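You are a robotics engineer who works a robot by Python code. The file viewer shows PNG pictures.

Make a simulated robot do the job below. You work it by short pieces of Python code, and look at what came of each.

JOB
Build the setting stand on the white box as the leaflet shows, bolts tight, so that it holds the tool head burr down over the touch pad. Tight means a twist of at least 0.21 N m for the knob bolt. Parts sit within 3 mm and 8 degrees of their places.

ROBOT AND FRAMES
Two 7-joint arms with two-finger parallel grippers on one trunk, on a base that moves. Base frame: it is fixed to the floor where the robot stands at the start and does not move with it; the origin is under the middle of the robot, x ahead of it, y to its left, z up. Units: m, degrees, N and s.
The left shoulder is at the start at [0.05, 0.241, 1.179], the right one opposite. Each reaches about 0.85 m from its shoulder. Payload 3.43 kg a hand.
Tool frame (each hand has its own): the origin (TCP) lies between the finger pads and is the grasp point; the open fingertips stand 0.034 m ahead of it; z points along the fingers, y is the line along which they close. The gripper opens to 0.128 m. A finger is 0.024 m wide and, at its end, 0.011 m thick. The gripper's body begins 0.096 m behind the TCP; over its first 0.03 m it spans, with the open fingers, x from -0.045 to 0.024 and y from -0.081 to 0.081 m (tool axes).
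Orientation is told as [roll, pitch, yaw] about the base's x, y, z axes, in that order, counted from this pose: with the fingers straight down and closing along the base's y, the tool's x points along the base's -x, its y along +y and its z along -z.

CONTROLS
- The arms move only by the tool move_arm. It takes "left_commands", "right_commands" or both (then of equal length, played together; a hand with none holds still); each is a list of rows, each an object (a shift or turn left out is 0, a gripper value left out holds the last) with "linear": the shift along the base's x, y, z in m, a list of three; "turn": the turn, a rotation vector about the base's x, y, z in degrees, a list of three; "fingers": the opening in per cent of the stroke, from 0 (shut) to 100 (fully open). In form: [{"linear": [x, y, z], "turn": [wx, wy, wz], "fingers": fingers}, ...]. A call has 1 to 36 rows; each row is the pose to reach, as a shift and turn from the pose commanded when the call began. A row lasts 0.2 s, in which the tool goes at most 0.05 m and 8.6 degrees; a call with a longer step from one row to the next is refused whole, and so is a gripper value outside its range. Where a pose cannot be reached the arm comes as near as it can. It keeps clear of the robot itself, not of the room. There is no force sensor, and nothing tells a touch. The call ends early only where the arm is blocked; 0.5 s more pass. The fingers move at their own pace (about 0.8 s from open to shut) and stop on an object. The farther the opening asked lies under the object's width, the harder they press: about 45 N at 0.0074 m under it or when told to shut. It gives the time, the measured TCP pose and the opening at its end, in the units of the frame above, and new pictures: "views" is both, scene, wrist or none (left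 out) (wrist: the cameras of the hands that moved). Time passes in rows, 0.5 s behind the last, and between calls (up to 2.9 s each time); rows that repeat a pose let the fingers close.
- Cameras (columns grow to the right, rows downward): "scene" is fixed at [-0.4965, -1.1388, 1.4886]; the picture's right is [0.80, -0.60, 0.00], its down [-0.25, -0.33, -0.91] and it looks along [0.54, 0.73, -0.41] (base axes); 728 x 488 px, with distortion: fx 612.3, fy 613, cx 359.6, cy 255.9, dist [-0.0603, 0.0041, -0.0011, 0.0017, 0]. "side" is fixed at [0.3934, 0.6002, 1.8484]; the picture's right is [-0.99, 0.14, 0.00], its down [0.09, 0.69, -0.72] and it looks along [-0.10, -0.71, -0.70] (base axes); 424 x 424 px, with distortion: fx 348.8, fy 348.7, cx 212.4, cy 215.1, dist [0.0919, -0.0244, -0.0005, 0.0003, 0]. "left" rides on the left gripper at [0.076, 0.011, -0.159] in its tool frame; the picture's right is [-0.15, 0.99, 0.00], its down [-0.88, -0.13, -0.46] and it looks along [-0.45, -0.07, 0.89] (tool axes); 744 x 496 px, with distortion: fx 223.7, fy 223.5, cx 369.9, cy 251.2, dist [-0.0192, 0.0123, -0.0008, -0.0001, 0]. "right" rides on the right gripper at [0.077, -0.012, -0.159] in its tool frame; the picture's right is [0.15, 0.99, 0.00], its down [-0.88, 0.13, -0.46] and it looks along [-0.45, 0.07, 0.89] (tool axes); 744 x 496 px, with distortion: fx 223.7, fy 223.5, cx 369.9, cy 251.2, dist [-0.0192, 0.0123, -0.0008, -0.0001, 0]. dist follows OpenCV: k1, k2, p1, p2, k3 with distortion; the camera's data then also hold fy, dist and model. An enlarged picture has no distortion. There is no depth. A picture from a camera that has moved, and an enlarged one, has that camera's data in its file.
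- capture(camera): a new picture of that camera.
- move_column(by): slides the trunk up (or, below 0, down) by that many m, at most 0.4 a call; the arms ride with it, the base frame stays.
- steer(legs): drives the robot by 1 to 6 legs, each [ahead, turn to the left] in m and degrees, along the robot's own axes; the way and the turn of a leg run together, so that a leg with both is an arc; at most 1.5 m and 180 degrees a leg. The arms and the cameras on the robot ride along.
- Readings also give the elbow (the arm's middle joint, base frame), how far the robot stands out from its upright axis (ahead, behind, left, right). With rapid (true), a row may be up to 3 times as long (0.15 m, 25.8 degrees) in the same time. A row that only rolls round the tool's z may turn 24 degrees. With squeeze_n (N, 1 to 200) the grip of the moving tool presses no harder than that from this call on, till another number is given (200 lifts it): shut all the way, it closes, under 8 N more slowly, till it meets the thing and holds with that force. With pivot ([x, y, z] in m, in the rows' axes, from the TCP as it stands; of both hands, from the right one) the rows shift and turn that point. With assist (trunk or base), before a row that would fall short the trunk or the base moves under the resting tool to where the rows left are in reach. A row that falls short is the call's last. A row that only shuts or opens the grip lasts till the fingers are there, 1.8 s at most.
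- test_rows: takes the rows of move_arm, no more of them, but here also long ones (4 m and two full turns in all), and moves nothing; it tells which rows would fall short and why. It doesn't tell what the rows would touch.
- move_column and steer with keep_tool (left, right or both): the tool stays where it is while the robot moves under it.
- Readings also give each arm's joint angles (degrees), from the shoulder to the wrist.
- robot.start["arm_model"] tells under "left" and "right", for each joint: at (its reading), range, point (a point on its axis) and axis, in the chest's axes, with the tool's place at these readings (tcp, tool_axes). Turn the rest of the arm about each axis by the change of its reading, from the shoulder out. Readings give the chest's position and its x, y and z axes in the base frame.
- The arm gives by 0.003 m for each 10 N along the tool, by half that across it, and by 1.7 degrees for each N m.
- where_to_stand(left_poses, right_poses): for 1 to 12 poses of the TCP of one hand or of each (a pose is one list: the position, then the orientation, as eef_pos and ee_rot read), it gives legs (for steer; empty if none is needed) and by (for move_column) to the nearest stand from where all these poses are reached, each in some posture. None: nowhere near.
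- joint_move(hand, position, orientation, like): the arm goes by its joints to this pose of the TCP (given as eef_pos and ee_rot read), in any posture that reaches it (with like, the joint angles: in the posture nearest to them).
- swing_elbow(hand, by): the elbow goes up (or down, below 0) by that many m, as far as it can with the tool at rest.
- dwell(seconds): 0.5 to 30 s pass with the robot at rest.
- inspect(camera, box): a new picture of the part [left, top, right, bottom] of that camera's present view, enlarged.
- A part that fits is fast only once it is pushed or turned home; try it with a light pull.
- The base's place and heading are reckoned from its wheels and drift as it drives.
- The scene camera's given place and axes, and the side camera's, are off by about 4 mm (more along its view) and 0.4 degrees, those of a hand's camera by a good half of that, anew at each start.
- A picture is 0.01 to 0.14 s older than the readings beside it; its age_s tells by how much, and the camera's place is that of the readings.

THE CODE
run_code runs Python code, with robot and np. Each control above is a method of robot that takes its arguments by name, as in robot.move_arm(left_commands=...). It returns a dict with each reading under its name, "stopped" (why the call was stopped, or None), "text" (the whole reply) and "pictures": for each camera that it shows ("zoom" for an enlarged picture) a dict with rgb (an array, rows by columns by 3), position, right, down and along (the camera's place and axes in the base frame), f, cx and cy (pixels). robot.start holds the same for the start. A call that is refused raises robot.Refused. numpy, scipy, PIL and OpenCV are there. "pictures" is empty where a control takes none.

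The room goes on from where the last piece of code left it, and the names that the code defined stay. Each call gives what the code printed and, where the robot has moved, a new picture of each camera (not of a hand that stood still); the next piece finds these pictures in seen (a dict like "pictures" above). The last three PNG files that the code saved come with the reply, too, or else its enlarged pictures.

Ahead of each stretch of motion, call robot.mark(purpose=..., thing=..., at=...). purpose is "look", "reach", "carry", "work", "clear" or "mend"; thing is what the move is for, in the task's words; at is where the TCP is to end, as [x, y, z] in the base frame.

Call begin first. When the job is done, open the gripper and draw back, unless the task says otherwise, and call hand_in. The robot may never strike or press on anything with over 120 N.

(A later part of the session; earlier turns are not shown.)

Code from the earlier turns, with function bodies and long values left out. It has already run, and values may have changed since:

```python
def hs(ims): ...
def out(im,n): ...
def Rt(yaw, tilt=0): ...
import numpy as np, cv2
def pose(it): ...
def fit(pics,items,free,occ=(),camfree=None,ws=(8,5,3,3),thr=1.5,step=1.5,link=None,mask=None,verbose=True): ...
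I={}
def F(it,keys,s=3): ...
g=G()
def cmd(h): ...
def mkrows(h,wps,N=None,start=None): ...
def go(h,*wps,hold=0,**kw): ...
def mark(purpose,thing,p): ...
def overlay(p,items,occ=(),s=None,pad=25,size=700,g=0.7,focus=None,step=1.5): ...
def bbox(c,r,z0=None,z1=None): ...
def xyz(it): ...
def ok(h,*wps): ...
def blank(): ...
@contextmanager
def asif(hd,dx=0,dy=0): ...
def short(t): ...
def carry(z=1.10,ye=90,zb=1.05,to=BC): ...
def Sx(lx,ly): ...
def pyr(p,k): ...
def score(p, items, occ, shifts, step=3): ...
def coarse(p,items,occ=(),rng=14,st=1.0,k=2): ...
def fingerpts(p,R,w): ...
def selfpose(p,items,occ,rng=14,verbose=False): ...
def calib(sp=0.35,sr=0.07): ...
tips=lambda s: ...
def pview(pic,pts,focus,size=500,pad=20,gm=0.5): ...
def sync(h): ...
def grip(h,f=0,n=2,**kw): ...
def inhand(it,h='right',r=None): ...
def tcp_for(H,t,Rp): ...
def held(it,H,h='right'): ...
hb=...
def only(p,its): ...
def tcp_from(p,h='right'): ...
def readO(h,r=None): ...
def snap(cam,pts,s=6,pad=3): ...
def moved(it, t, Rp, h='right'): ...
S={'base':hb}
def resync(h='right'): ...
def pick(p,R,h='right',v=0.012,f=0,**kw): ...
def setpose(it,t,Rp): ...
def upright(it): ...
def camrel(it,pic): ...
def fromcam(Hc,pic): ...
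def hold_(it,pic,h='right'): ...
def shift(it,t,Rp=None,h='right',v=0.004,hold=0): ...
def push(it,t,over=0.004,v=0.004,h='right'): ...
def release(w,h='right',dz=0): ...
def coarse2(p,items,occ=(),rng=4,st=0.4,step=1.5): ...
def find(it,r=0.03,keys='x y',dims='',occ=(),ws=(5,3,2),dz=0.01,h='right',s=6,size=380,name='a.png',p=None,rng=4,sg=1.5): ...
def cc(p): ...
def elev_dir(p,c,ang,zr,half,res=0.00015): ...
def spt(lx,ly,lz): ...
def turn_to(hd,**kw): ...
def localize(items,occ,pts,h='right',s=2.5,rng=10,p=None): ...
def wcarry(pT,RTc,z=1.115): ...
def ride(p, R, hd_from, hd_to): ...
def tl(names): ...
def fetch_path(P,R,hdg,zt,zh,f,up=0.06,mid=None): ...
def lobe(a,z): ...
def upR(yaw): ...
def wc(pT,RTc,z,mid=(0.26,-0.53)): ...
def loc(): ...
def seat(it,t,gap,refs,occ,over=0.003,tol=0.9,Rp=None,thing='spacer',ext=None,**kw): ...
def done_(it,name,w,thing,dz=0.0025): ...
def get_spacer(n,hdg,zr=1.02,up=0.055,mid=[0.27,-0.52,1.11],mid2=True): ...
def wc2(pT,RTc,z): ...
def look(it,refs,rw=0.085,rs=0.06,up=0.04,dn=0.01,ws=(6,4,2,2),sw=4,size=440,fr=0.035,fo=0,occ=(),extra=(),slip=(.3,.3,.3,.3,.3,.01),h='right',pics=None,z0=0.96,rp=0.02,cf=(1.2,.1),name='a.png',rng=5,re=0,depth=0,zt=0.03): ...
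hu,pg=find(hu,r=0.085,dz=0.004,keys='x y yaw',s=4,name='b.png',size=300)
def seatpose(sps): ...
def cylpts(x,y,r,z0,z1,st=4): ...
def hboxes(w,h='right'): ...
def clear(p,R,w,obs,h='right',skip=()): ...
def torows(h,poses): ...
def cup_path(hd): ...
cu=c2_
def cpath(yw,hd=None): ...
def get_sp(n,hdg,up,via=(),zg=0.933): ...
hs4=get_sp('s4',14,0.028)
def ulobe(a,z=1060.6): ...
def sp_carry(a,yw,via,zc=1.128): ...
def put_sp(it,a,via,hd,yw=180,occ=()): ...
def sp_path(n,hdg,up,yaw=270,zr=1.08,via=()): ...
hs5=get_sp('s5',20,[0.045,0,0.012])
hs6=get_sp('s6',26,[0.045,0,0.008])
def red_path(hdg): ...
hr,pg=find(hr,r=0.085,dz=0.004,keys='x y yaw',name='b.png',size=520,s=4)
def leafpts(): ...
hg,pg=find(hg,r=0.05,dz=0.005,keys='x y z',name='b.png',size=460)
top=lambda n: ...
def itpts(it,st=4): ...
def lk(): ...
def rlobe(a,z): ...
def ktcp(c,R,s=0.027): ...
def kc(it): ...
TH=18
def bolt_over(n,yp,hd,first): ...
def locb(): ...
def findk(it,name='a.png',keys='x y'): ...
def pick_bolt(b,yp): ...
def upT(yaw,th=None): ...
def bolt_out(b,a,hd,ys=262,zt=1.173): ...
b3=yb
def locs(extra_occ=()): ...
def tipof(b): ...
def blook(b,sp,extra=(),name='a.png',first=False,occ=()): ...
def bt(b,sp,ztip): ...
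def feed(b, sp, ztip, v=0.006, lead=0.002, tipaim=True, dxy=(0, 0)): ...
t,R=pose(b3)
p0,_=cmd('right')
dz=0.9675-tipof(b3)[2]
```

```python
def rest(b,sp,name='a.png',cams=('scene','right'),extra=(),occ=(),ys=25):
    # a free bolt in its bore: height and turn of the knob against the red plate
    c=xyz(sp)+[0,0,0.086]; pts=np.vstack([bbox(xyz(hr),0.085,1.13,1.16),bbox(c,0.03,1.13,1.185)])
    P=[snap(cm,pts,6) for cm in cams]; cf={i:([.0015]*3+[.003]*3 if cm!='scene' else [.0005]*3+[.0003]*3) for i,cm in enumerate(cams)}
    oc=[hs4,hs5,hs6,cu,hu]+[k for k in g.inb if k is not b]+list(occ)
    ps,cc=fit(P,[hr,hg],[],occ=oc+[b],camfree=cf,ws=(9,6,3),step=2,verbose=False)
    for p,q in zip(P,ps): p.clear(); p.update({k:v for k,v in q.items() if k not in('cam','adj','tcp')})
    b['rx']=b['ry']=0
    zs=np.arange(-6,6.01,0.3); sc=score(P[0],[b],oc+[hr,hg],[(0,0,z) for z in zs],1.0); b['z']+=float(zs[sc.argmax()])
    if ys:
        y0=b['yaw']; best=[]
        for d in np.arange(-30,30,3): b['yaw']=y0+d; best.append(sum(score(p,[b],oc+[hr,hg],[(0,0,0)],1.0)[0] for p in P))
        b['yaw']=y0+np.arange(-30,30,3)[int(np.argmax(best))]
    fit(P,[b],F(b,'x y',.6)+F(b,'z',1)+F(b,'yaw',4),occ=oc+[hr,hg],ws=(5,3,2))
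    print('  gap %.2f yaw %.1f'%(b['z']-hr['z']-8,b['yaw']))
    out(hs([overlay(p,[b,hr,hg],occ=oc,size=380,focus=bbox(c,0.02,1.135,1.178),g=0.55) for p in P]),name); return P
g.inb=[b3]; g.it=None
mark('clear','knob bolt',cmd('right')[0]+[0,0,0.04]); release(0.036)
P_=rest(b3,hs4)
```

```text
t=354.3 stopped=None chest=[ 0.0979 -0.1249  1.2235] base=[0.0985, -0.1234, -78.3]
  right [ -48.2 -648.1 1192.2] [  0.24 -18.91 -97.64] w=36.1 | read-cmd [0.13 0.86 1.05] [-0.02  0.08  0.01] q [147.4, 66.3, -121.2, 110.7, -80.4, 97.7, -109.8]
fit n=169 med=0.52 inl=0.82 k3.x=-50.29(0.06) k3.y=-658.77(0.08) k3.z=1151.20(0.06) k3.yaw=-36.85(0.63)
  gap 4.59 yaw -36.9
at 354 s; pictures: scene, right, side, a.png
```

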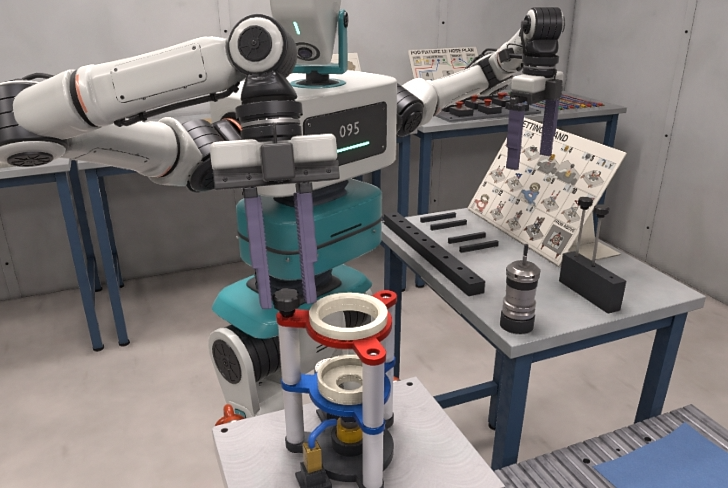

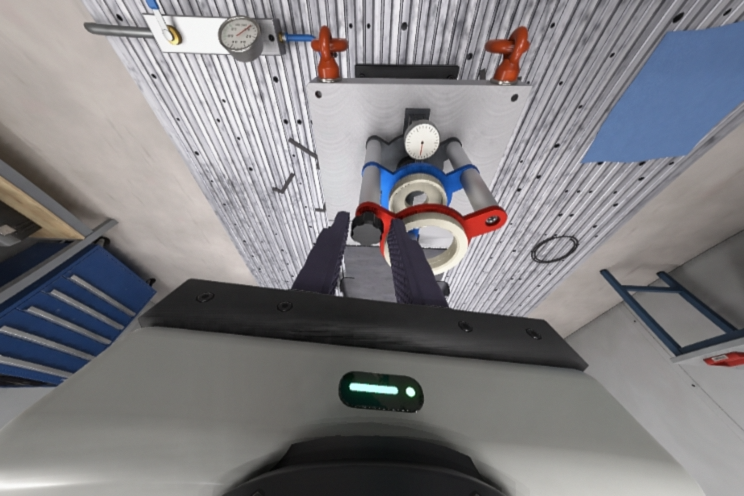

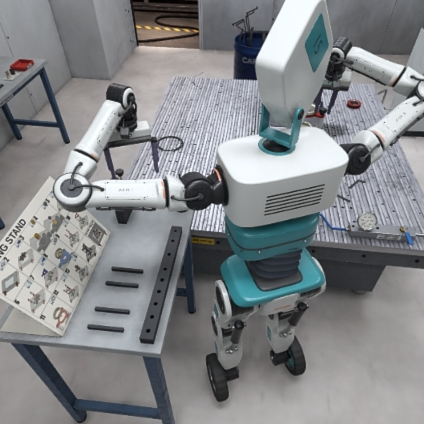

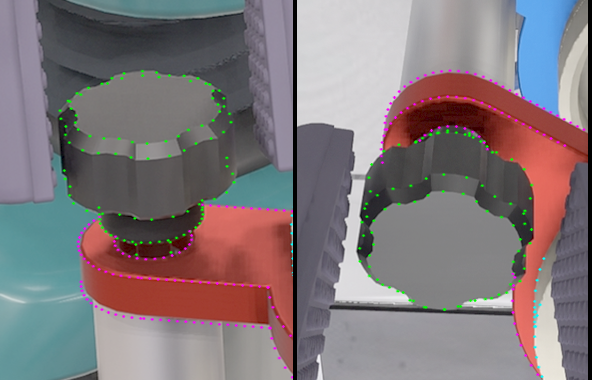

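```python
def try_bolt(n,yp,hds,first,a,hp_):
    for hd in hds:
        w,P=bolt_over(n,yp,hd,first); o,t,nn=ok('right',*w); s='%s %s %s'%(hd,o,'' if o else short(t)[-70:])
        with asif(hd):
            R=Rt(yp,TH); p0,_=cmd('right'); Rs=Rt(262,TH); pT=ktcp(rlobe(a,1.173+0.183+0.014),Rs); pa,Ra=ride(pT,Rs,hd,hp_)
            o,t,nn=ok('right',dict(p=p0+[0,0,0.03]),dict(p=P+[0,0,0.085],R=R,r=.001),dict(p=P,r=.001),dict(p=P+[0,0,0.09],r=.008),dict(p=P+[-0.02,-0.015,0.15]),dict(p=pa,R=Ra,r=.001),dict(p=pa-[0,0,0.205]))
            print(s,'| pick+carry',o,'' if o else short(t)[-90:],w[-1]['p'].round(3))
p0,R0_=cmd('right')
first=[dict(p=p0+[0,0,0.032],r=0.006,v=0.03),dict(p=[0.10,-0.68,1.222],R=Rt(235,TH),r=0.04)]
try_bolt('k2',270,(-4,0,4,8),first,0,-64)
```

```text
-4 True  | pick+carry True  [ 0.208 -0.715  1.158]
0 True  | pick+carry True  [ 0.165 -0.719  1.158]
4 True  | pick+carry True  [ 0.122 -0.721  1.158]
8 True  | pick+carry True  [ 0.079 -0.72   1.158]
at 354 s; pictures: scene, side
```

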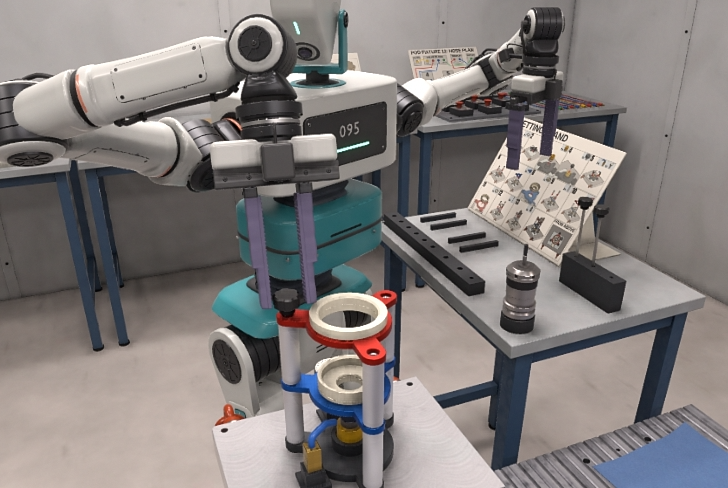

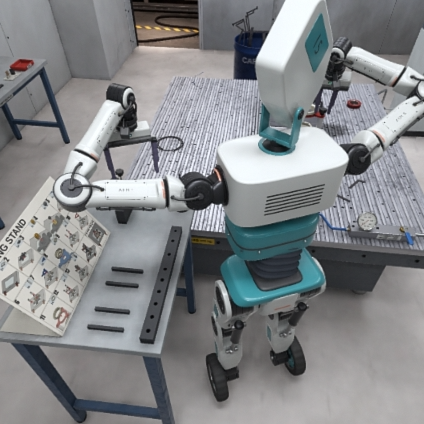

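```python
def get_bolt(n,yp,hd,first):
    w,P=bolt_over(n,yp,hd,first); o,t,nn=ok('right',*w); assert o,t
    STO={k:itpts(S[k]) for k in('red','ring','s6','s5')}; STO.update({b['n']:itpts(b,3) for b in g.inb})
    cl=[min(v[0] for v in clear(p,R,0.038,STO).values()) for p,R,f in mkrows('right',w)]; print(cl); assert min(cl[2:])>6
    mark('reach','knob bolt',P); go('right',*w); turn_to(hd); locb()
    b,p1=findk(I[n]); assert np.linalg.norm(xyz(b)-xyz(I[n]))<0.003
    assert np.linalg.norm((cmd('right')[0]-P)[:2])<0.025
    return pick_bolt(b,yp)
b2=get_bolt('k2',270,-2,first)
```

```text
[3.2, 14.3, 18.7, 29.6, 32.9, 31.0, 39.5, 59.0, 75.9, 83.5]
t=356.8 stopped=None chest=[ 0.0979 -0.1249  1.224 ] base=[0.0984, -0.1234, -78.3]
  right [ 187.5 -716.  1159.8] [  -0.37  -17.97 -153.64] w=42.2 | read-cmd [1.   1.54 1.61] [ 0.33  0.13 -0.12] q [120.0, 8.0, -123.1, 49.4, -65.4, 99.7, -60.9]
t=360.0 stopped=None chest=[ 0.0979 -0.1252  1.224 ] base=[0.0939, -0.1251, -17.1]
  left [ 441.1  255.7 1163.6] [ 0.19 -0.14 -3.13] w=127.8 | read-cmd [0. 0. 0.] [0. 0. 0.] q [157.0, 83.4, -122.9, 121.8, -65.4, 114.6, -137.4]
  right [ 692.1 -338.  1159. ] [ -0.26 -17.91 -91.74] w=42.2 | read-cmd [0. 0. 0.] [0. 0. 0.] q [120.1, 8.3, -123.0, 49.9, -65.5, 99.6, -60.8]
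stance [ 0.121  -0.1042 -3.021   1.2234]
fit n=489 med=0.38 inl=0.93 D.x=-2.79(0.59) D.y=-6.29(0.97) D.yaw=-0.74(0.08)
  cam 0 [-0.   -0.06  0.06] [0.035 0.036 0.035]
  D change [2.6, 1.89, -0.07] score 2.24 stance [ 0.1236 -0.1023 -3.0897  1.2234]
fit n=128 med=0.35 inl=0.93 k2.x=700.12(0.07) k2.y=-326.30(0.41) k2.z=1033.67(0.73) k2.rx=-0.59(0.36) k2.ry=-0.85(0.09) k2.yaw=29.77(0.75)
t=363.2 stopped=None chest=[ 0.098  -0.1249  1.224 ] base=[0.0939, -0.125, -17.1]
  right [ 700.8 -317.9 1075.1] [ -0.06 -18.01 -89.9 ] w=28.4 | read-cmd [ 0.93 -0.13  1.57] [-0.01  0.05  0.08] q [113.9, 10.5, -124.2, 57.8, -68.8, 90.6, -54.7]
fit n=91 med=0.52 inl=0.88 k2.x=701.25(0.07) k2.y=-326.59(0.51) k2.z=1034.24(0.58) k2.rx=-0.68(0.32) k2.ry=-0.65(0.14) k2.yaw=29.77(0.85)
in hand [ 3.7207  0.185  41.1482] 0.0284 knob centre in tool [-0.5326  0.0173 27.6012]
at 363 s; pictures: scene, right, left, side, a.png, b.png
```

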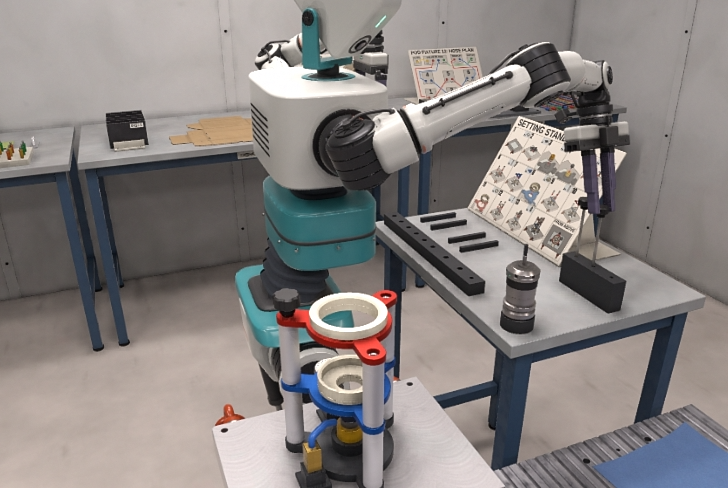

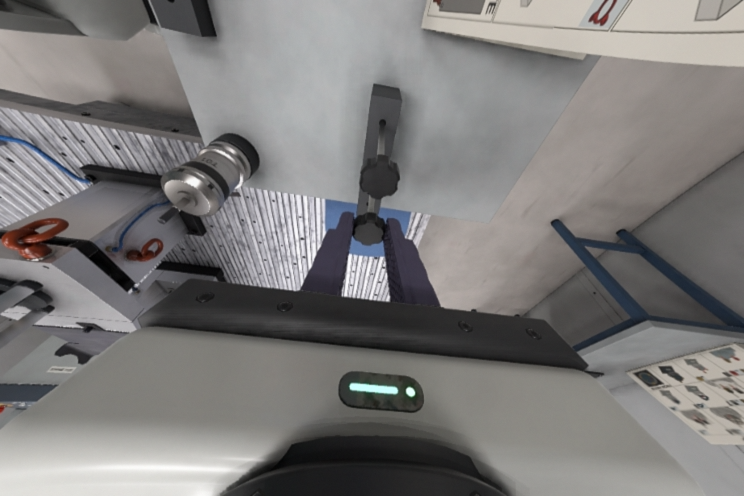

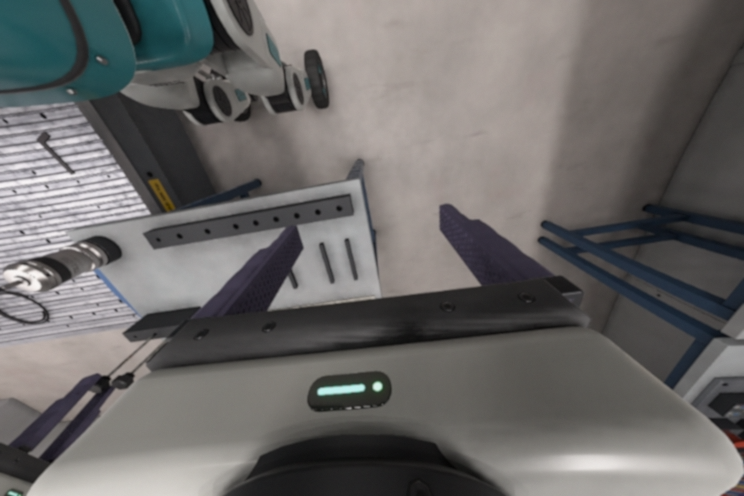

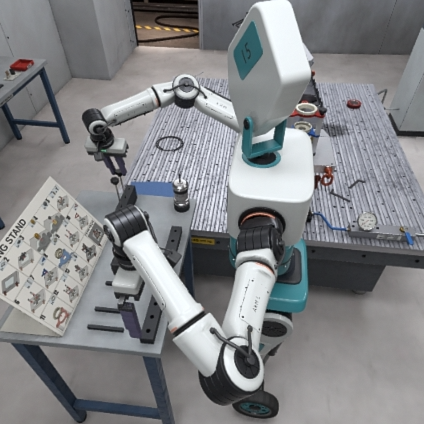

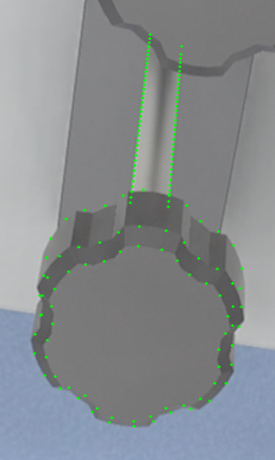

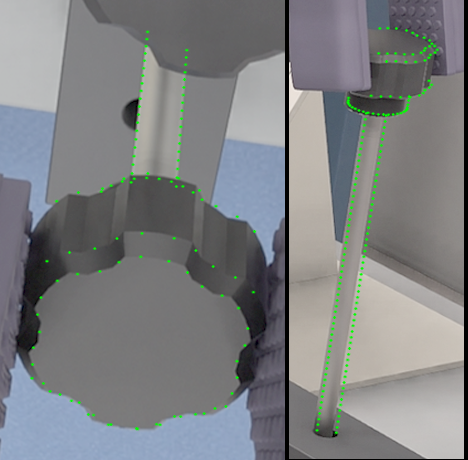

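```python
def rehold(b):
    y=held(b,g.H); y['et']='o'; t,R=pose(y); pts=np.vstack([bbox(t,0.025,t[2],t[2]+0.024),bbox(t-R[:,2]*0.19,0.012)]); pw=snap('right',pts,6); y=held(y,g.H)
    fit([pw],[y],F(y,'x y',.6)+F(y,'z',.4)+F(y,'rx ry',.4)+F(y,'yaw',3),ws=(10,6,4,3,2)); b.update(y); hold_(b,pw); g.it=b
def bolt_to(b,a,sp,hd,ys=262):
    b['l']=183; bolt_out(b,a,hd,ys); rehold(b); turn_to(hd); locs(g.inb)
    blook(b,sp,extra=F(hr,'x y',.4)+F(hr,'yaw',.2)+F(hg,'x y',.5)+F(sp,'x y',.3),first=True,occ=g.inb)
    assert np.linalg.norm((tipof(b)-xyz(sp))[:2])<0.016
    t=bt(b,sp,1148.5); 
    if np.linalg.norm((tipof(b)-xyz(sp))[:2])>0.008: t[2]+=0.002
    shift(b,t,upright(b),v=0.008)
    blook(b,sp,name='b.png',occ=g.inb)
bolt_to(b2,0,hs5,-63.5)
```

```text
t=366.5 stopped=None chest=[ 0.0979 -0.125   1.2238] base=[0.0939, -0.125, -17.1]
  right [ 634.3 -521.9 1396.6] [ -0.78 -17.44 -37.39] w=28.4 | read-cmd [ 1.51 -0.43  0.25] [-0.06  0.04 -0.04] q [140.9, 27.3, -115.3, 36.3, -76.3, 112.9, -144.2]
fit n=238 med=0.12 inl=0.96 k2.x=640.15(0.21) k2.y=-527.76(0.15) k2.z=1356.11(0.31) k2.rx=-0.03(0.05) k2.ry=0.06(0.06) k2.yaw=82.11(0.85)
t=369.8 stopped=None chest=[ 0.0977 -0.125   1.2238] base=[0.0966, -0.1202, -76.2]
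  left [ 596.5 -183.8 1165.2] [  0.23  -0.13 -61.19] w=127.8 | read-cmd [0. 0. 0.] [0. 0. 0.] q [156.8, 83.3, -122.8, 121.8, -65.3, 114.6, -137.3]
  right [  19.6 -755.5 1395.4] [ -0.76 -17.41 -97.  ] w=28.4 | read-cmd [0. 0. 0.] [0. 0. 0.] q [140.7, 27.3, -115.3, 36.2, -76.4, 112.8, -144.2]
stance [  0.1234  -0.1021 -63.549    1.2232]
fit n=773 med=0.37 inl=0.90 D.x=-3.53(0.91) D.y=-10.88(0.55) D.yaw=-1.70(0.07)
  cam 0 [ 0.01 -0.81  0.83] [-0.015 -0.03  -0.044]
  D change [-0.74, -4.6, 0.4] score 2.2 stance [  0.1227  -0.1067 -63.1536   1.2232]
fit n=4316 med=0.52 inl=0.81 cam.tx=0.08(0.16) cam.ty=-1.84(0.19) cam.tz=1.13(0.16) cam.ax=-0.09(0.02) cam.ay=-0.03(0.03) cam.az=-0.07(0.02) slip.x=0.00(0.08) slip.y=0.09(0.15) slip.z=-0.17(0.19) slip.rx=-0.08(0.10) slip.ry=0.02(0.04) slip.yaw=-0.01(0.44) slip.d=-2.81(0.30) red.x=8.72(0.04) red.y=-692.50(0.05) red.yaw=-89.97(0.04) ring.x=8.26(0.04) ring.y=-692.25(0.05) s5.x=8.73(0.06) s5.y=-760.58(0.10)
  part [   6.01 -763.46 1355.14] rx ry yaw [ 0.03  0.13 21.5 ] inhand [ 4.7  0.  38.6]
  tip [   5.6  -763.37 1172.14] tip-bore [-3.12 -2.8 ] axis at 1143 - bore [-3.19 -2.79] collar above red 208.54
t=371.0 stopped=None chest=[ 0.0979 -0.125   1.2238] base=[0.0966, -0.1202, -76.2]
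  right [  10.6 -755.2 1371.1] [ -0.76 -17.41 -97.97] w=28.4 | read-cmd [ 0.34 -1.24 -0.52] [-0.16  0.15 -0.02] q [141.0, 32.5, -114.7, 47.5, -75.9, 110.3, -137.7]
fit n=4321 med=0.49 inl=0.80 cam.tx=-1.53(0.12) cam.ty=-1.60(0.13) cam.tz=1.14(0.12) cam.ax=0.06(0.02) cam.ay=-0.09(0.02) cam.az=-0.03(0.02) slip.x=0.05(0.07) slip.y=0.02(0.11) slip.z=-0.00(0.13) slip.rx=-0.06(0.09) slip.ry=0.02(0.04) slip.yaw=0.01(0.43)
  part [   9.1  -760.92 1330.16] rx ry yaw [-0.06  0.2  21.46] inhand [ 4.7  0.1 38.6]
  tip [   8.45 -761.11 1147.16] tip-bore [-0.27 -0.53] axis at 1143 - bore [-0.29 -0.53] collar above red 183.56
at 371 s; pictures: scene, right, left, side, a.png, z.png, b.png
```

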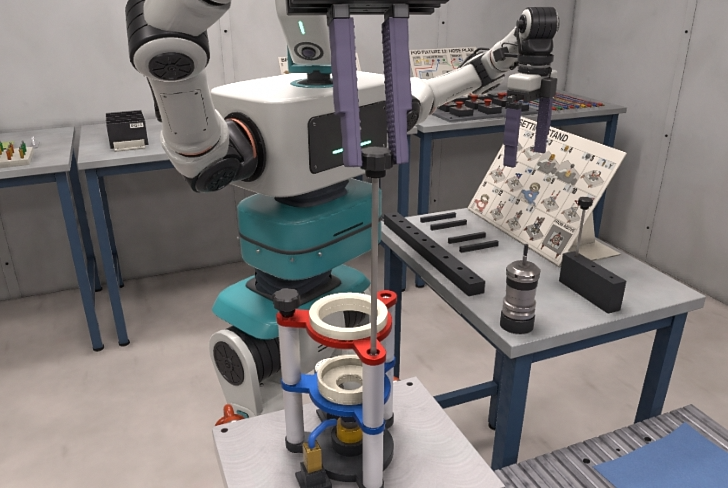

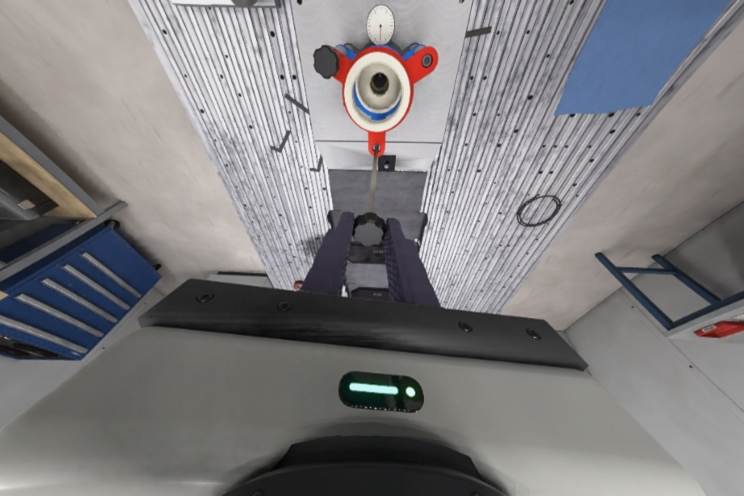

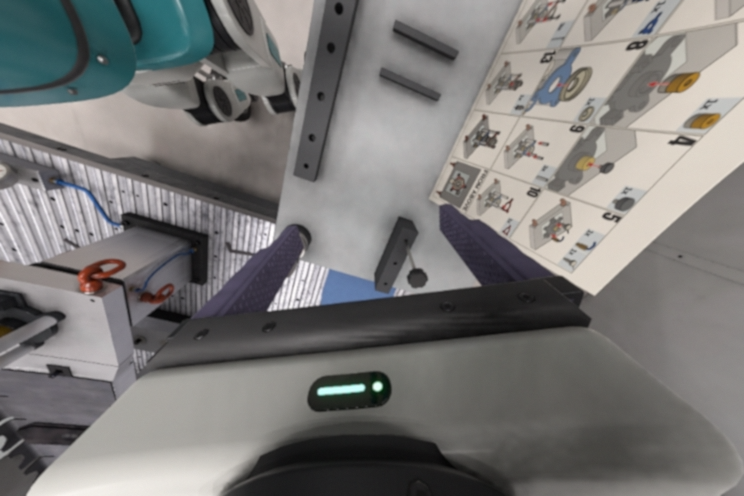

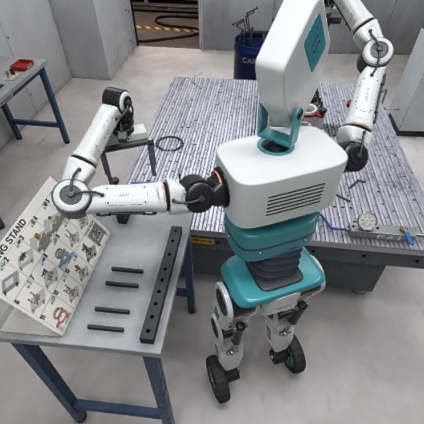

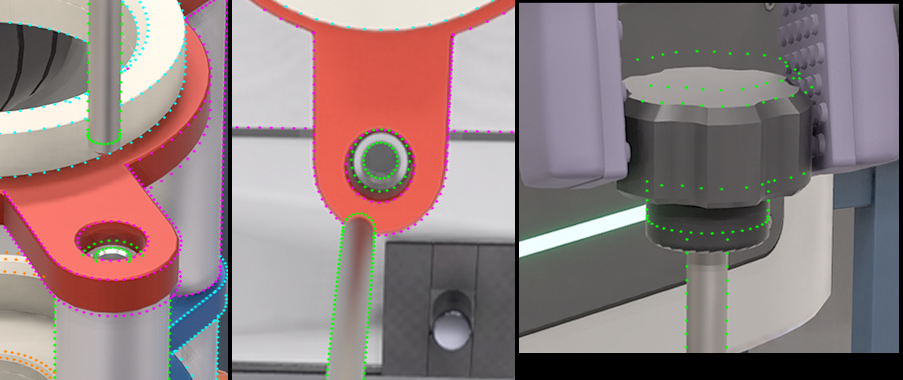

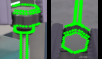

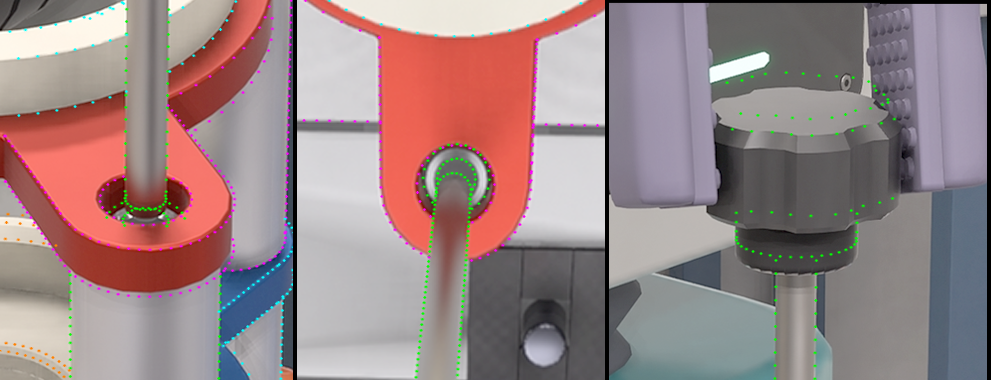

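```python
g.Hc=(g.Hc[0]*(1+2.9/1000/np.linalg.norm(g.Hc[0])),g.Hc[1])
blook(b2,hs5,name='b.png',occ=g.inb); blook(b2,hs5,name='b.png',occ=g.inb)
```

```text
fit n=4351 med=0.51 inl=0.80 cam.tx=-1.94(0.13) cam.ty=-1.65(0.13) cam.tz=1.02(0.12) cam.ax=0.04(0.02) cam.ay=-0.06(0.02) cam.az=0.03(0.02) slip.x=-0.13(0.07) slip.y=0.17(0.11) slip.z=0.29(0.12) slip.rx=0.38(0.07) slip.ry=-0.06(0.04) slip.yaw=0.01(0.44)
  part [   8.59 -762.3  1328.21] rx ry yaw [ 0.31  0.08 21.45] inhand [ 3.9  0.1 41. ]
  tip [   8.34 -761.31 1145.21] tip-bore [-0.39 -0.74] axis at 1143 - bore [-0.39 -0.73] collar above red 181.61
fit n=4359 med=0.49 inl=0.80 cam.tx=-1.76(0.13) cam.ty=-1.66(0.13) cam.tz=1.17(0.12) cam.ax=0.05(0.02) cam.ay=-0.07(0.02) cam.az=-0.00(0.02) slip.x=-0.13(0.08) slip.y=0.05(0.12) slip.z=0.20(0.11) slip.rx=0.21(0.06) slip.ry=-0.12(0.04) slip.yaw=-0.01(0.45)
  part [   8.6  -762.25 1328.26] rx ry yaw [ 0.53 -0.02 21.45] inhand [ 3.9 -0.1 40.8]
  tip [   8.65 -760.56 1145.27] tip-bore [-0.08  0.02] axis at 1143 - bore [-0.08  0.04] collar above red 181.66
at 371 s; pictures: z.png, b.png
```

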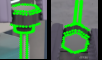

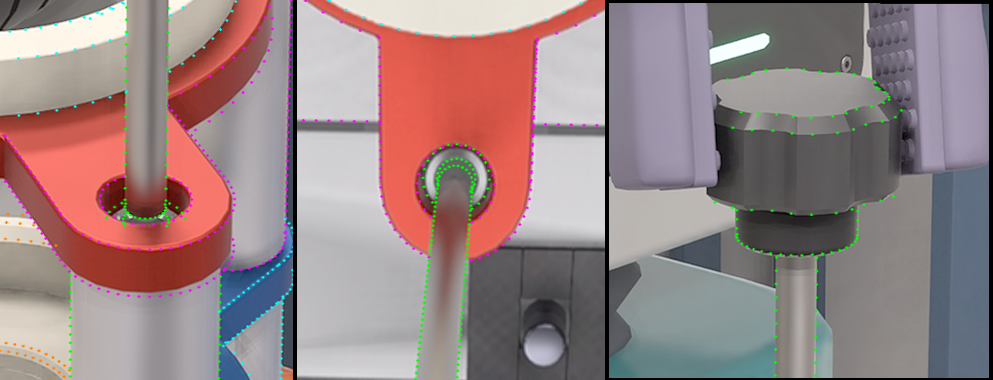

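```python
blook(b2,hs5,name='b.png',occ=g.inb)
assert np.linalg.norm((tipof(b2)-xyz(hs5))[:2])<0.0008
mark('work','knob bolt',cmd('right')[0]-[0,0,0.177])
feed(b2,hs5,1136,v=0.004,lead=0.0008); blook(b2,hs5,name='b.png',occ=g.inb)
```

```text
fit n=4343 med=0.48 inl=0.80 cam.tx=-1.70(0.12) cam.ty=-1.68(0.13) cam.tz=1.23(0.12) cam.ax=0.05(0.02) cam.ay=-0.08(0.02) cam.az=-0.01(0.02) slip.x=-0.06(0.08) slip.y=-0.02(0.12) slip.z=0.08(0.11) slip.rx=0.02(0.06) slip.ry=-0.02(0.04) slip.yaw=-0.02(0.45)
  part [   8.58 -762.29 1328.28] rx ry yaw [ 0.56 -0.03 21.43] inhand [ 3.8 -0.1 40.7]
  tip [   8.67 -760.51 1145.29] tip-bore [-0.05  0.07] axis at 1143 - bore [-0.05  0.09] collar above red 181.68
t=372.0 stopped=None chest=[ 0.0979 -0.1249  1.2238] base=[0.0966, -0.1202, -76.2]
  right [  12.  -754.7 1363.2] [ -0.66 -17.41 -98.07] w=28.4 | read-cmd [ 1.71 -0.64  0.86] [-0.18  0.05 -0.09] q [141.0, 34.1, -114.6, 50.5, -75.8, 109.5, -136.1]
fit n=4383 med=0.49 inl=0.81 cam.tx=-1.58(0.12) cam.ty=-2.09(0.12) cam.tz=-0.37(0.11) cam.ax=-0.07(0.02) cam.ay=0.02(0.02) cam.az=-0.03(0.02) slip.x=0.10(0.08) slip.y=-0.12(0.12) slip.z=-0.21(0.11) slip.rx=-0.03(0.11) slip.ry=0.06(0.05) slip.yaw=0.00(0.44)
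  part [   8.12 -761.49 1320.17] rx ry yaw [ 0.48 -0.18 21.49] inhand [ 3.8  0.  41. ]
  tip [   8.7  -759.95 1137.18] tip-bore [-0.03  0.63] axis at 1143 - bore [-0.05  0.58] collar above red 173.57
at 372 s; pictures: scene, right, side, z.png, b.png
```

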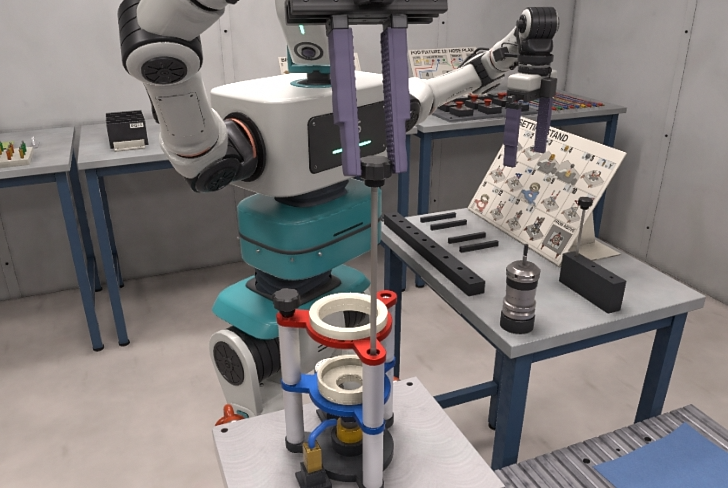

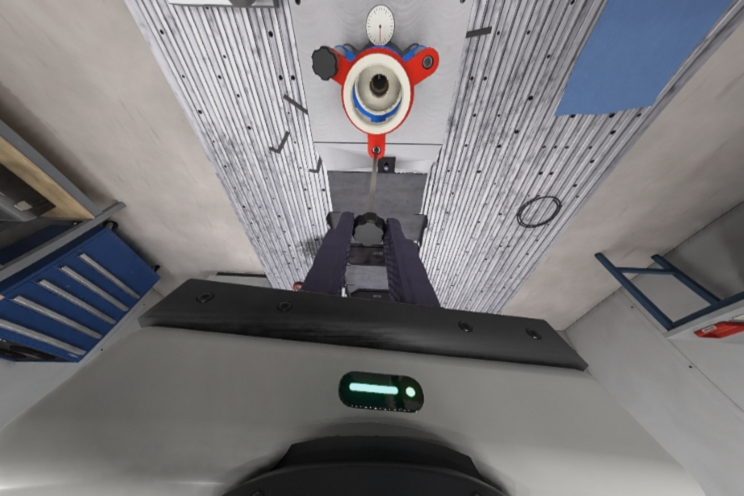

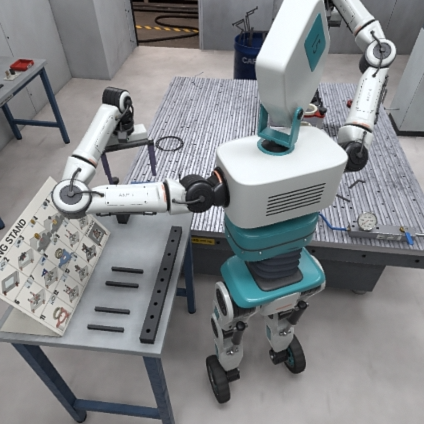

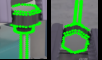

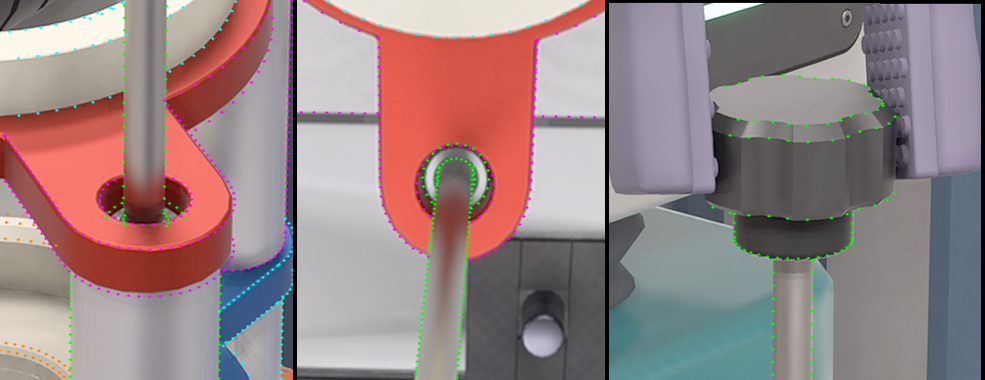

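```python
shift(b2,bt(b2,hs5,1049.5),upright(b2),v=0.012); blook(b2,hs5,extra=F(hr,'x y',.6)+F(hu,'x y',.4),name='b.png',occ=g.inb)
```

```text
t=374.0 stopped=None chest=[ 0.098  -0.125   1.2238] base=[0.0966, -0.1202, -76.2]
  right [  11.9 -755.  1275. ] [ -0.66 -17.51 -98.07] w=28.4 | read-cmd [ 0.91 -2.26  0.4 ] [ 0.21 -0.11 -0.09] q [137.8, 45.5, -114.8, 72.6, -78.0, 101.3, -124.6]
fit n=4208 med=0.51 inl=0.79 cam.tx=-2.30(0.10) cam.ty=-2.16(0.09) cam.tz=-0.16(0.09) cam.ax=-0.05(0.02) cam.ay=-0.01(0.02) cam.az=-0.03(0.02) slip.x=0.04(0.07) slip.y=0.17(0.10) slip.z=0.11(0.09) slip.rx=-0.05(0.16) slip.ry=0.01(0.08) slip.yaw=0.03(0.44) red.x=8.72(0.04) red.y=-692.53(0.04) blue.x=8.56(0.05) blue.y=-692.56(0.05)
  part [   8.81 -760.28 1233.35] rx ry yaw [ 0.2  -0.04 21.5 ] inhand [ 3.9  0.  40.8]
  tip [   8.94 -759.64 1050.35] tip-bore [0.21 0.94] axis at 1143 - bore [0.14 0.61] collar above red 86.75
at 374 s; pictures: scene, right, side, z.png, b.png
```

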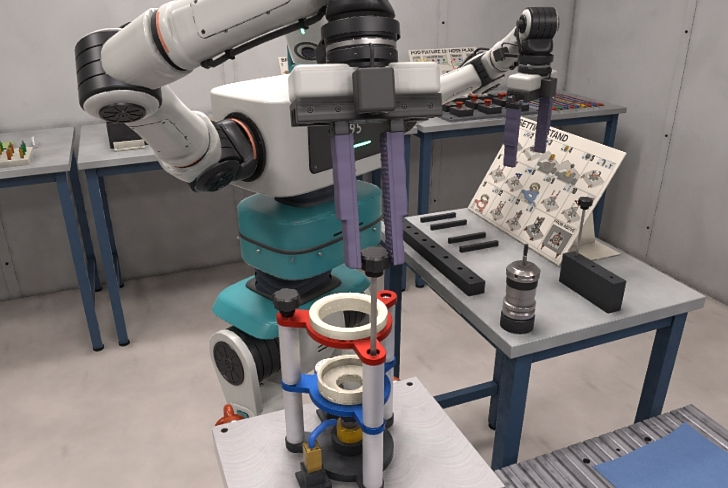

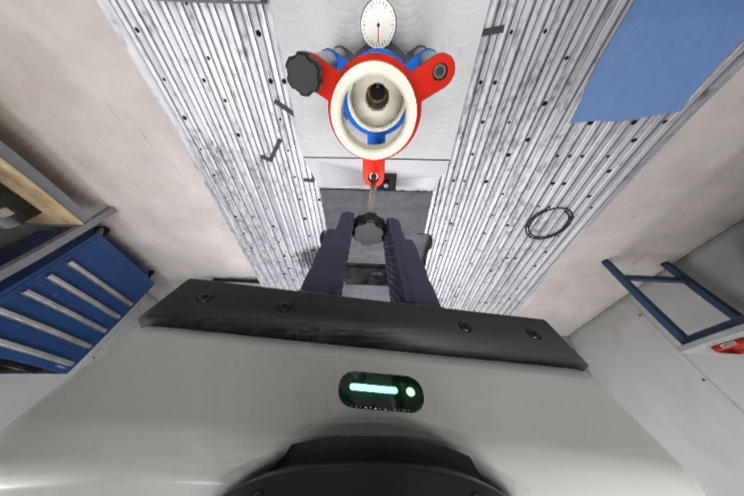

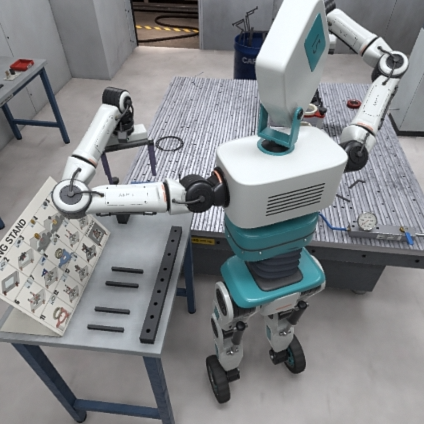

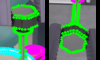

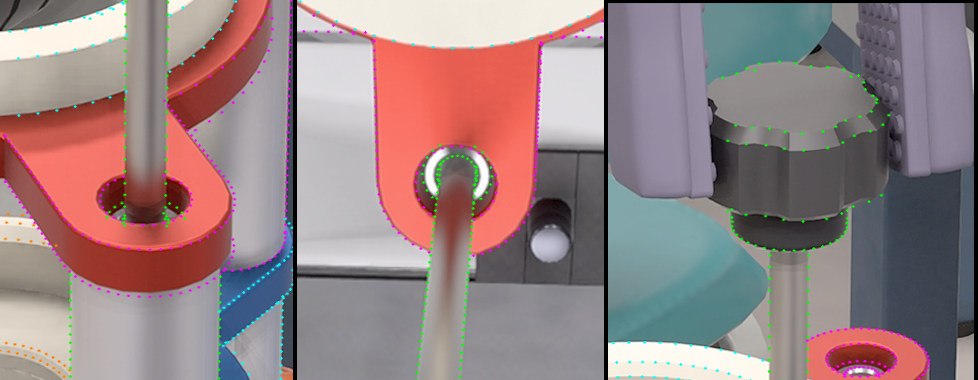

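```python
def last_bit(b,sp):
    t,R=pose(b); p0,_=cmd('right'); dz=0.9678-tipof(b)[2]; e=xyz(sp)-t; e[2]=0
    go('right',dict(p=p0+e+[0,0,dz+0.01],v=0.012,r=0.001),dict(p=p0+e+[0,0,dz],v=0.003)); setpose(b,t+e+[0,0,dz],R)
    blook(b,sp,extra=F(hr,'x y',.6)+F(hu,'x y',.4)+F(hb,'x y',.5),occ=g.inb)
last_bit(b2,hs5)
```

```text
t=376.4 stopped=None chest=[ 0.0978 -0.1248  1.2243] base=[0.0966, -0.1202, -76.2]
  right [  11.4 -753.5 1192.3] [ -0.76 -18.01 -98.07] w=28.4 | read-cmd [ 0.49 -0.47  0.25] [-0.28  0.05 -0.12] q [133.4, 52.2, -117.8, 85.6, -81.9, 92.6, -117.7]
fit n=3609 med=0.50 inl=0.79 cam.tx=-1.35(0.06) cam.ty=-2.10(0.06) cam.tz=-0.52(0.06) cam.ax=0.03(0.02) cam.ay=0.05(0.02) cam.az=-0.02(0.01) slip.x=0.03(0.08) slip.y=0.12(0.09) slip.z=0.06(0.08) slip.rx=0.04(0.24) slip.ry=0.06(0.24) slip.yaw=-0.01(0.43) red.x=8.75(0.04) red.y=-692.55(0.03) blue.x=8.64(0.04) blue.y=-692.53(0.04) base.x=8.64(0.04) base.y=-692.74(0.05)
  part [   8.6  -760.51 1151.2 ] rx ry yaw [-0.08  0.12 21.48] inhand [ 4.   0.  40.7]
  tip [   8.2  -760.78  968.2 ] tip-bore [-0.53 -0.21] axis at 1143 - bore [-0.15  0.05] collar above red 4.6
at 376 s; pictures: scene, right, side, z.png, a.png
```

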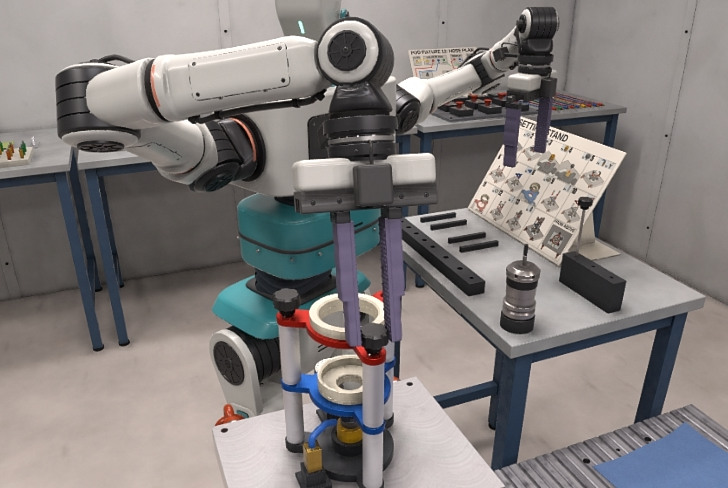

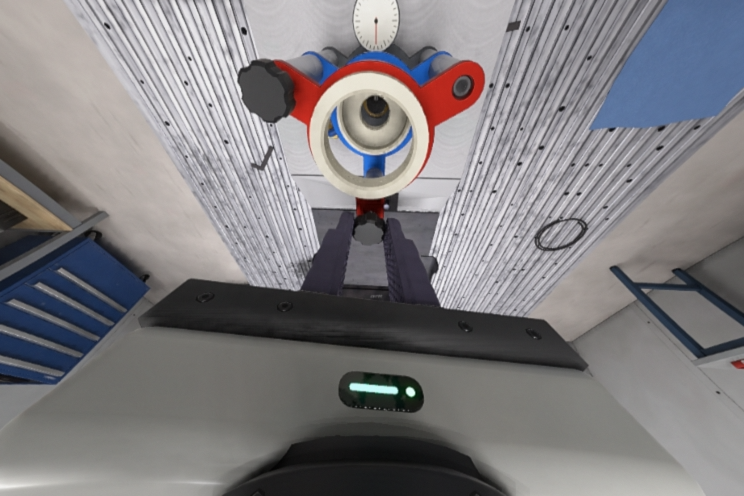

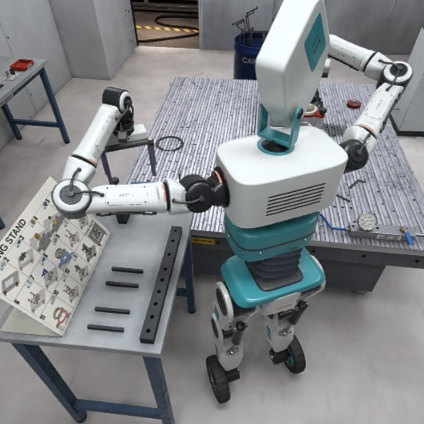

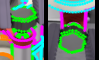

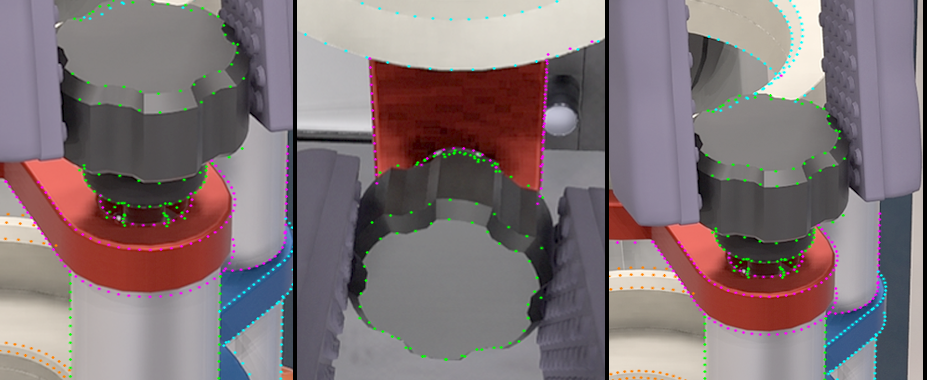

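```python
g.inb=[b3,b2]; g.it=None
mark('clear','knob bolt',cmd('right')[0]+[0,0,0.04]); release(0.038)
p0,R0_=cmd('right')
first=[dict(p=p0+[0,0,0.032],r=0.006,v=0.03),dict(p=[0.13,-0.73,1.222],R=Rt(265,TH),r=0.04)]
try_bolt('k1',330,(-12,-8,-4),first,120,-68)
for hd in(-62,-65,-68,-71):
    s=''
    for a in(0,120,240):
        with asif(hd):
            p0,R0_=cmd('right'); P=rlobe(a,1.197)
            ww=[dict(p=p0+[0,0,0.03]),dict(p=P+[0,0,0.025],R=Rt(285),r=.001),dict(p=P,r=.001)]+[dict(R=Rt(y_),r=0.001) for y_ in(190,90,-10)]
            o,t,n=ok('right',*ww); s+=' | %d %s %s'%(a,o,'' if o else short(t)[-65:])
    with asif(hd):
        RL=Rt(210,60); Pt=lobe(120,0)*[1,1,0]+[0,0,0.972]+0.010*np.array([-.866,-.5,0]); PL=Pt-0.034*RL[:,2]
        o,t,n=ok('left',dict(p=[0.33,-0.46,1.14],R=Rt(230,45),r=0.08),dict(p=PL-0.06*RL[:,2],R=RL,r=.001),dict(p=PL))
    print(hd,s,'| left',o,'' if o else short(t)[-100:])
```

```text
t=377.1 stopped=None chest=[ 0.098  -0.125   1.2242] base=[0.0966, -0.1203, -76.2]
  right [  11.8 -754.3 1191.3] [ -0.86 -18.01 -98.07] w=38.5 | read-cmd [ 0.87 -1.21 -0.75] [-0.26  0.14 -0.15] q [133.3, 52.3, -117.9, 85.8, -81.9, 92.5, -117.6]
-12 True  | pick+carry True  [ 0.353 -0.655  1.158]
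-8 True  | pick+carry True  [ 0.314 -0.67   1.158]
-4 True  | pick+carry True  [ 0.274 -0.682  1.158]
-62  | 0 True  | 120 True  | 240 True  | left False row 15, 16, 17, 18, 19, 20 (row 15: joint 7 at its end; short by 0.03 m and 3.0 degrees
-65  | 0 True  | 120 True  | 240 True  | left False row 16, 17, 18, 19, 20 (row 16: joint 7 at its end; short by 0.044 m and 4.0 degrees
-68  | 0 True  | 120 True  | 240 True  | left False row 15, 16, 17, 18, 19 (row 15: joint 7 at its end; short by 0.011 m and 1.0 degrees
-71  | 0 True  | 120 True  | 240 True  | left True
at 377 s; pictures: scene, right, side
```

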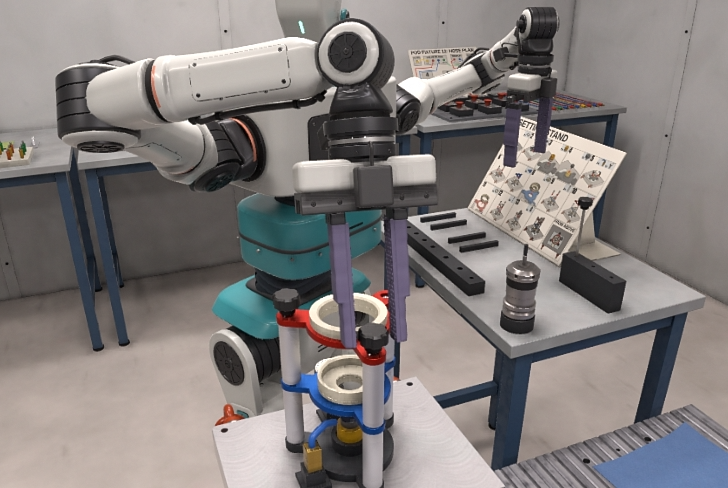

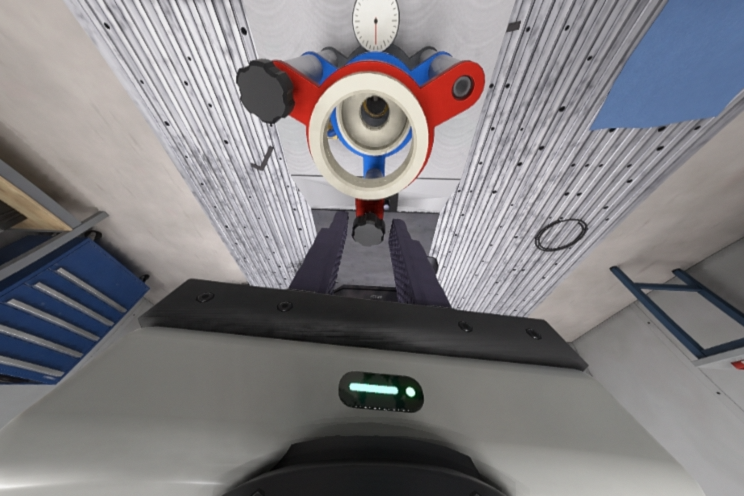

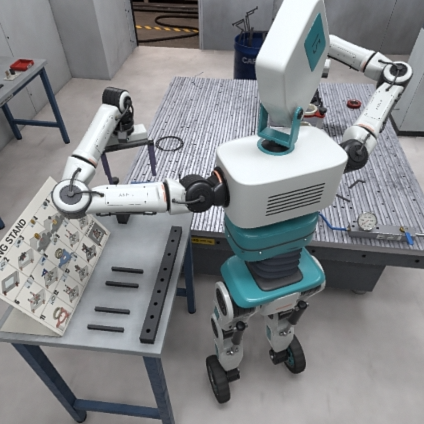

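```python
b1=get_bolt('k1',330,-9,first)
```

```text
[3.2, 15.5, 18.7, 42.4, 67.7, 86.8, 111.2, 140.8, 164.2, 178.2, 184.9]
t=379.8 stopped=None chest=[ 0.0974 -0.1245  1.2233] base=[0.0966, -0.1202, -76.2]
  right [ 325.6 -668.3 1156.4] [ -0.26 -18.12 -83.97] w=41.5 | read-cmd [ 1.78 -1.82 -1.71] [-0.14  0.23  0.11] q [119.5, 8.3, -109.9, 64.4, -74.7, 85.0, -107.4]
t=382.9 stopped=None chest=[ 0.0974 -0.1244  1.2233] base=[0.0968, -0.1224, -22.7]
  left [ 477.3  221.7 1163.3] [ 0.09 -0.14 -8.75] w=127.8 | read-cmd [0. 0. 0.] [0. 0. 0.] q [156.7, 83.3, -122.6, 121.7, -65.3, 114.7, -137.4]
  right [ 695.7 -278.3 1157.5] [  0.01 -18.04 -30.66] w=41.5 | read-cmd [0. 0. 0.] [0. 0. 0.] q [119.5, 8.6, -109.8, 64.4, -74.7, 84.8, -107.5]
stance [ 0.1221 -0.1063 -8.4231  1.2227]
fit n=347 med=0.46 inl=0.83 D.x=-3.70(0.78) D.y=-9.13(1.30) D.yaw=-0.59(0.13)
  cam 0 [ 0.02 -0.02  0.03] [-0.013  0.019  0.024]
  D change [-0.17, 1.75, -0.11] score 2.4 stance [ 0.122  -0.1045 -8.5372  1.2227]
fit n=138 med=0.17 inl=0.92 k1.x=702.11(0.39) k1.y=-275.70(0.23) k1.z=1033.24(0.77) k1.rx=0.72(0.20) k1.ry=-0.31(0.32) k1.yaw=30.03(0.94)
t=385.3 stopped=None chest=[ 0.0974 -0.1245  1.2233] base=[0.0968, -0.1224, -22.7]
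  right [ 694.8 -272.1 1074.1] [ -0.09 -18.14 -30.04] w=28.1 | read-cmd [-0.01 -0.42  0.99] [-0.14 -0.08 -0.07] q [113.4, 11.6, -113.3, 73.1, -80.5, 76.7, -100.5]
fit n=161 med=0.15 inl=0.89 k1.x=702.79(0.45) k1.y=-275.89(0.23) k1.z=1033.67(0.57) k1.rx=0.71(0.16) k1.ry=-0.33(0.31) k1.yaw=29.98(0.90)
in hand [ 4.3308  0.2339 40.414 ] 0.0281 knob centre in tool [-0.1092  0.0416 26.9274]
at 385 s; pictures: scene, right, left, side, a.png, b.png
```

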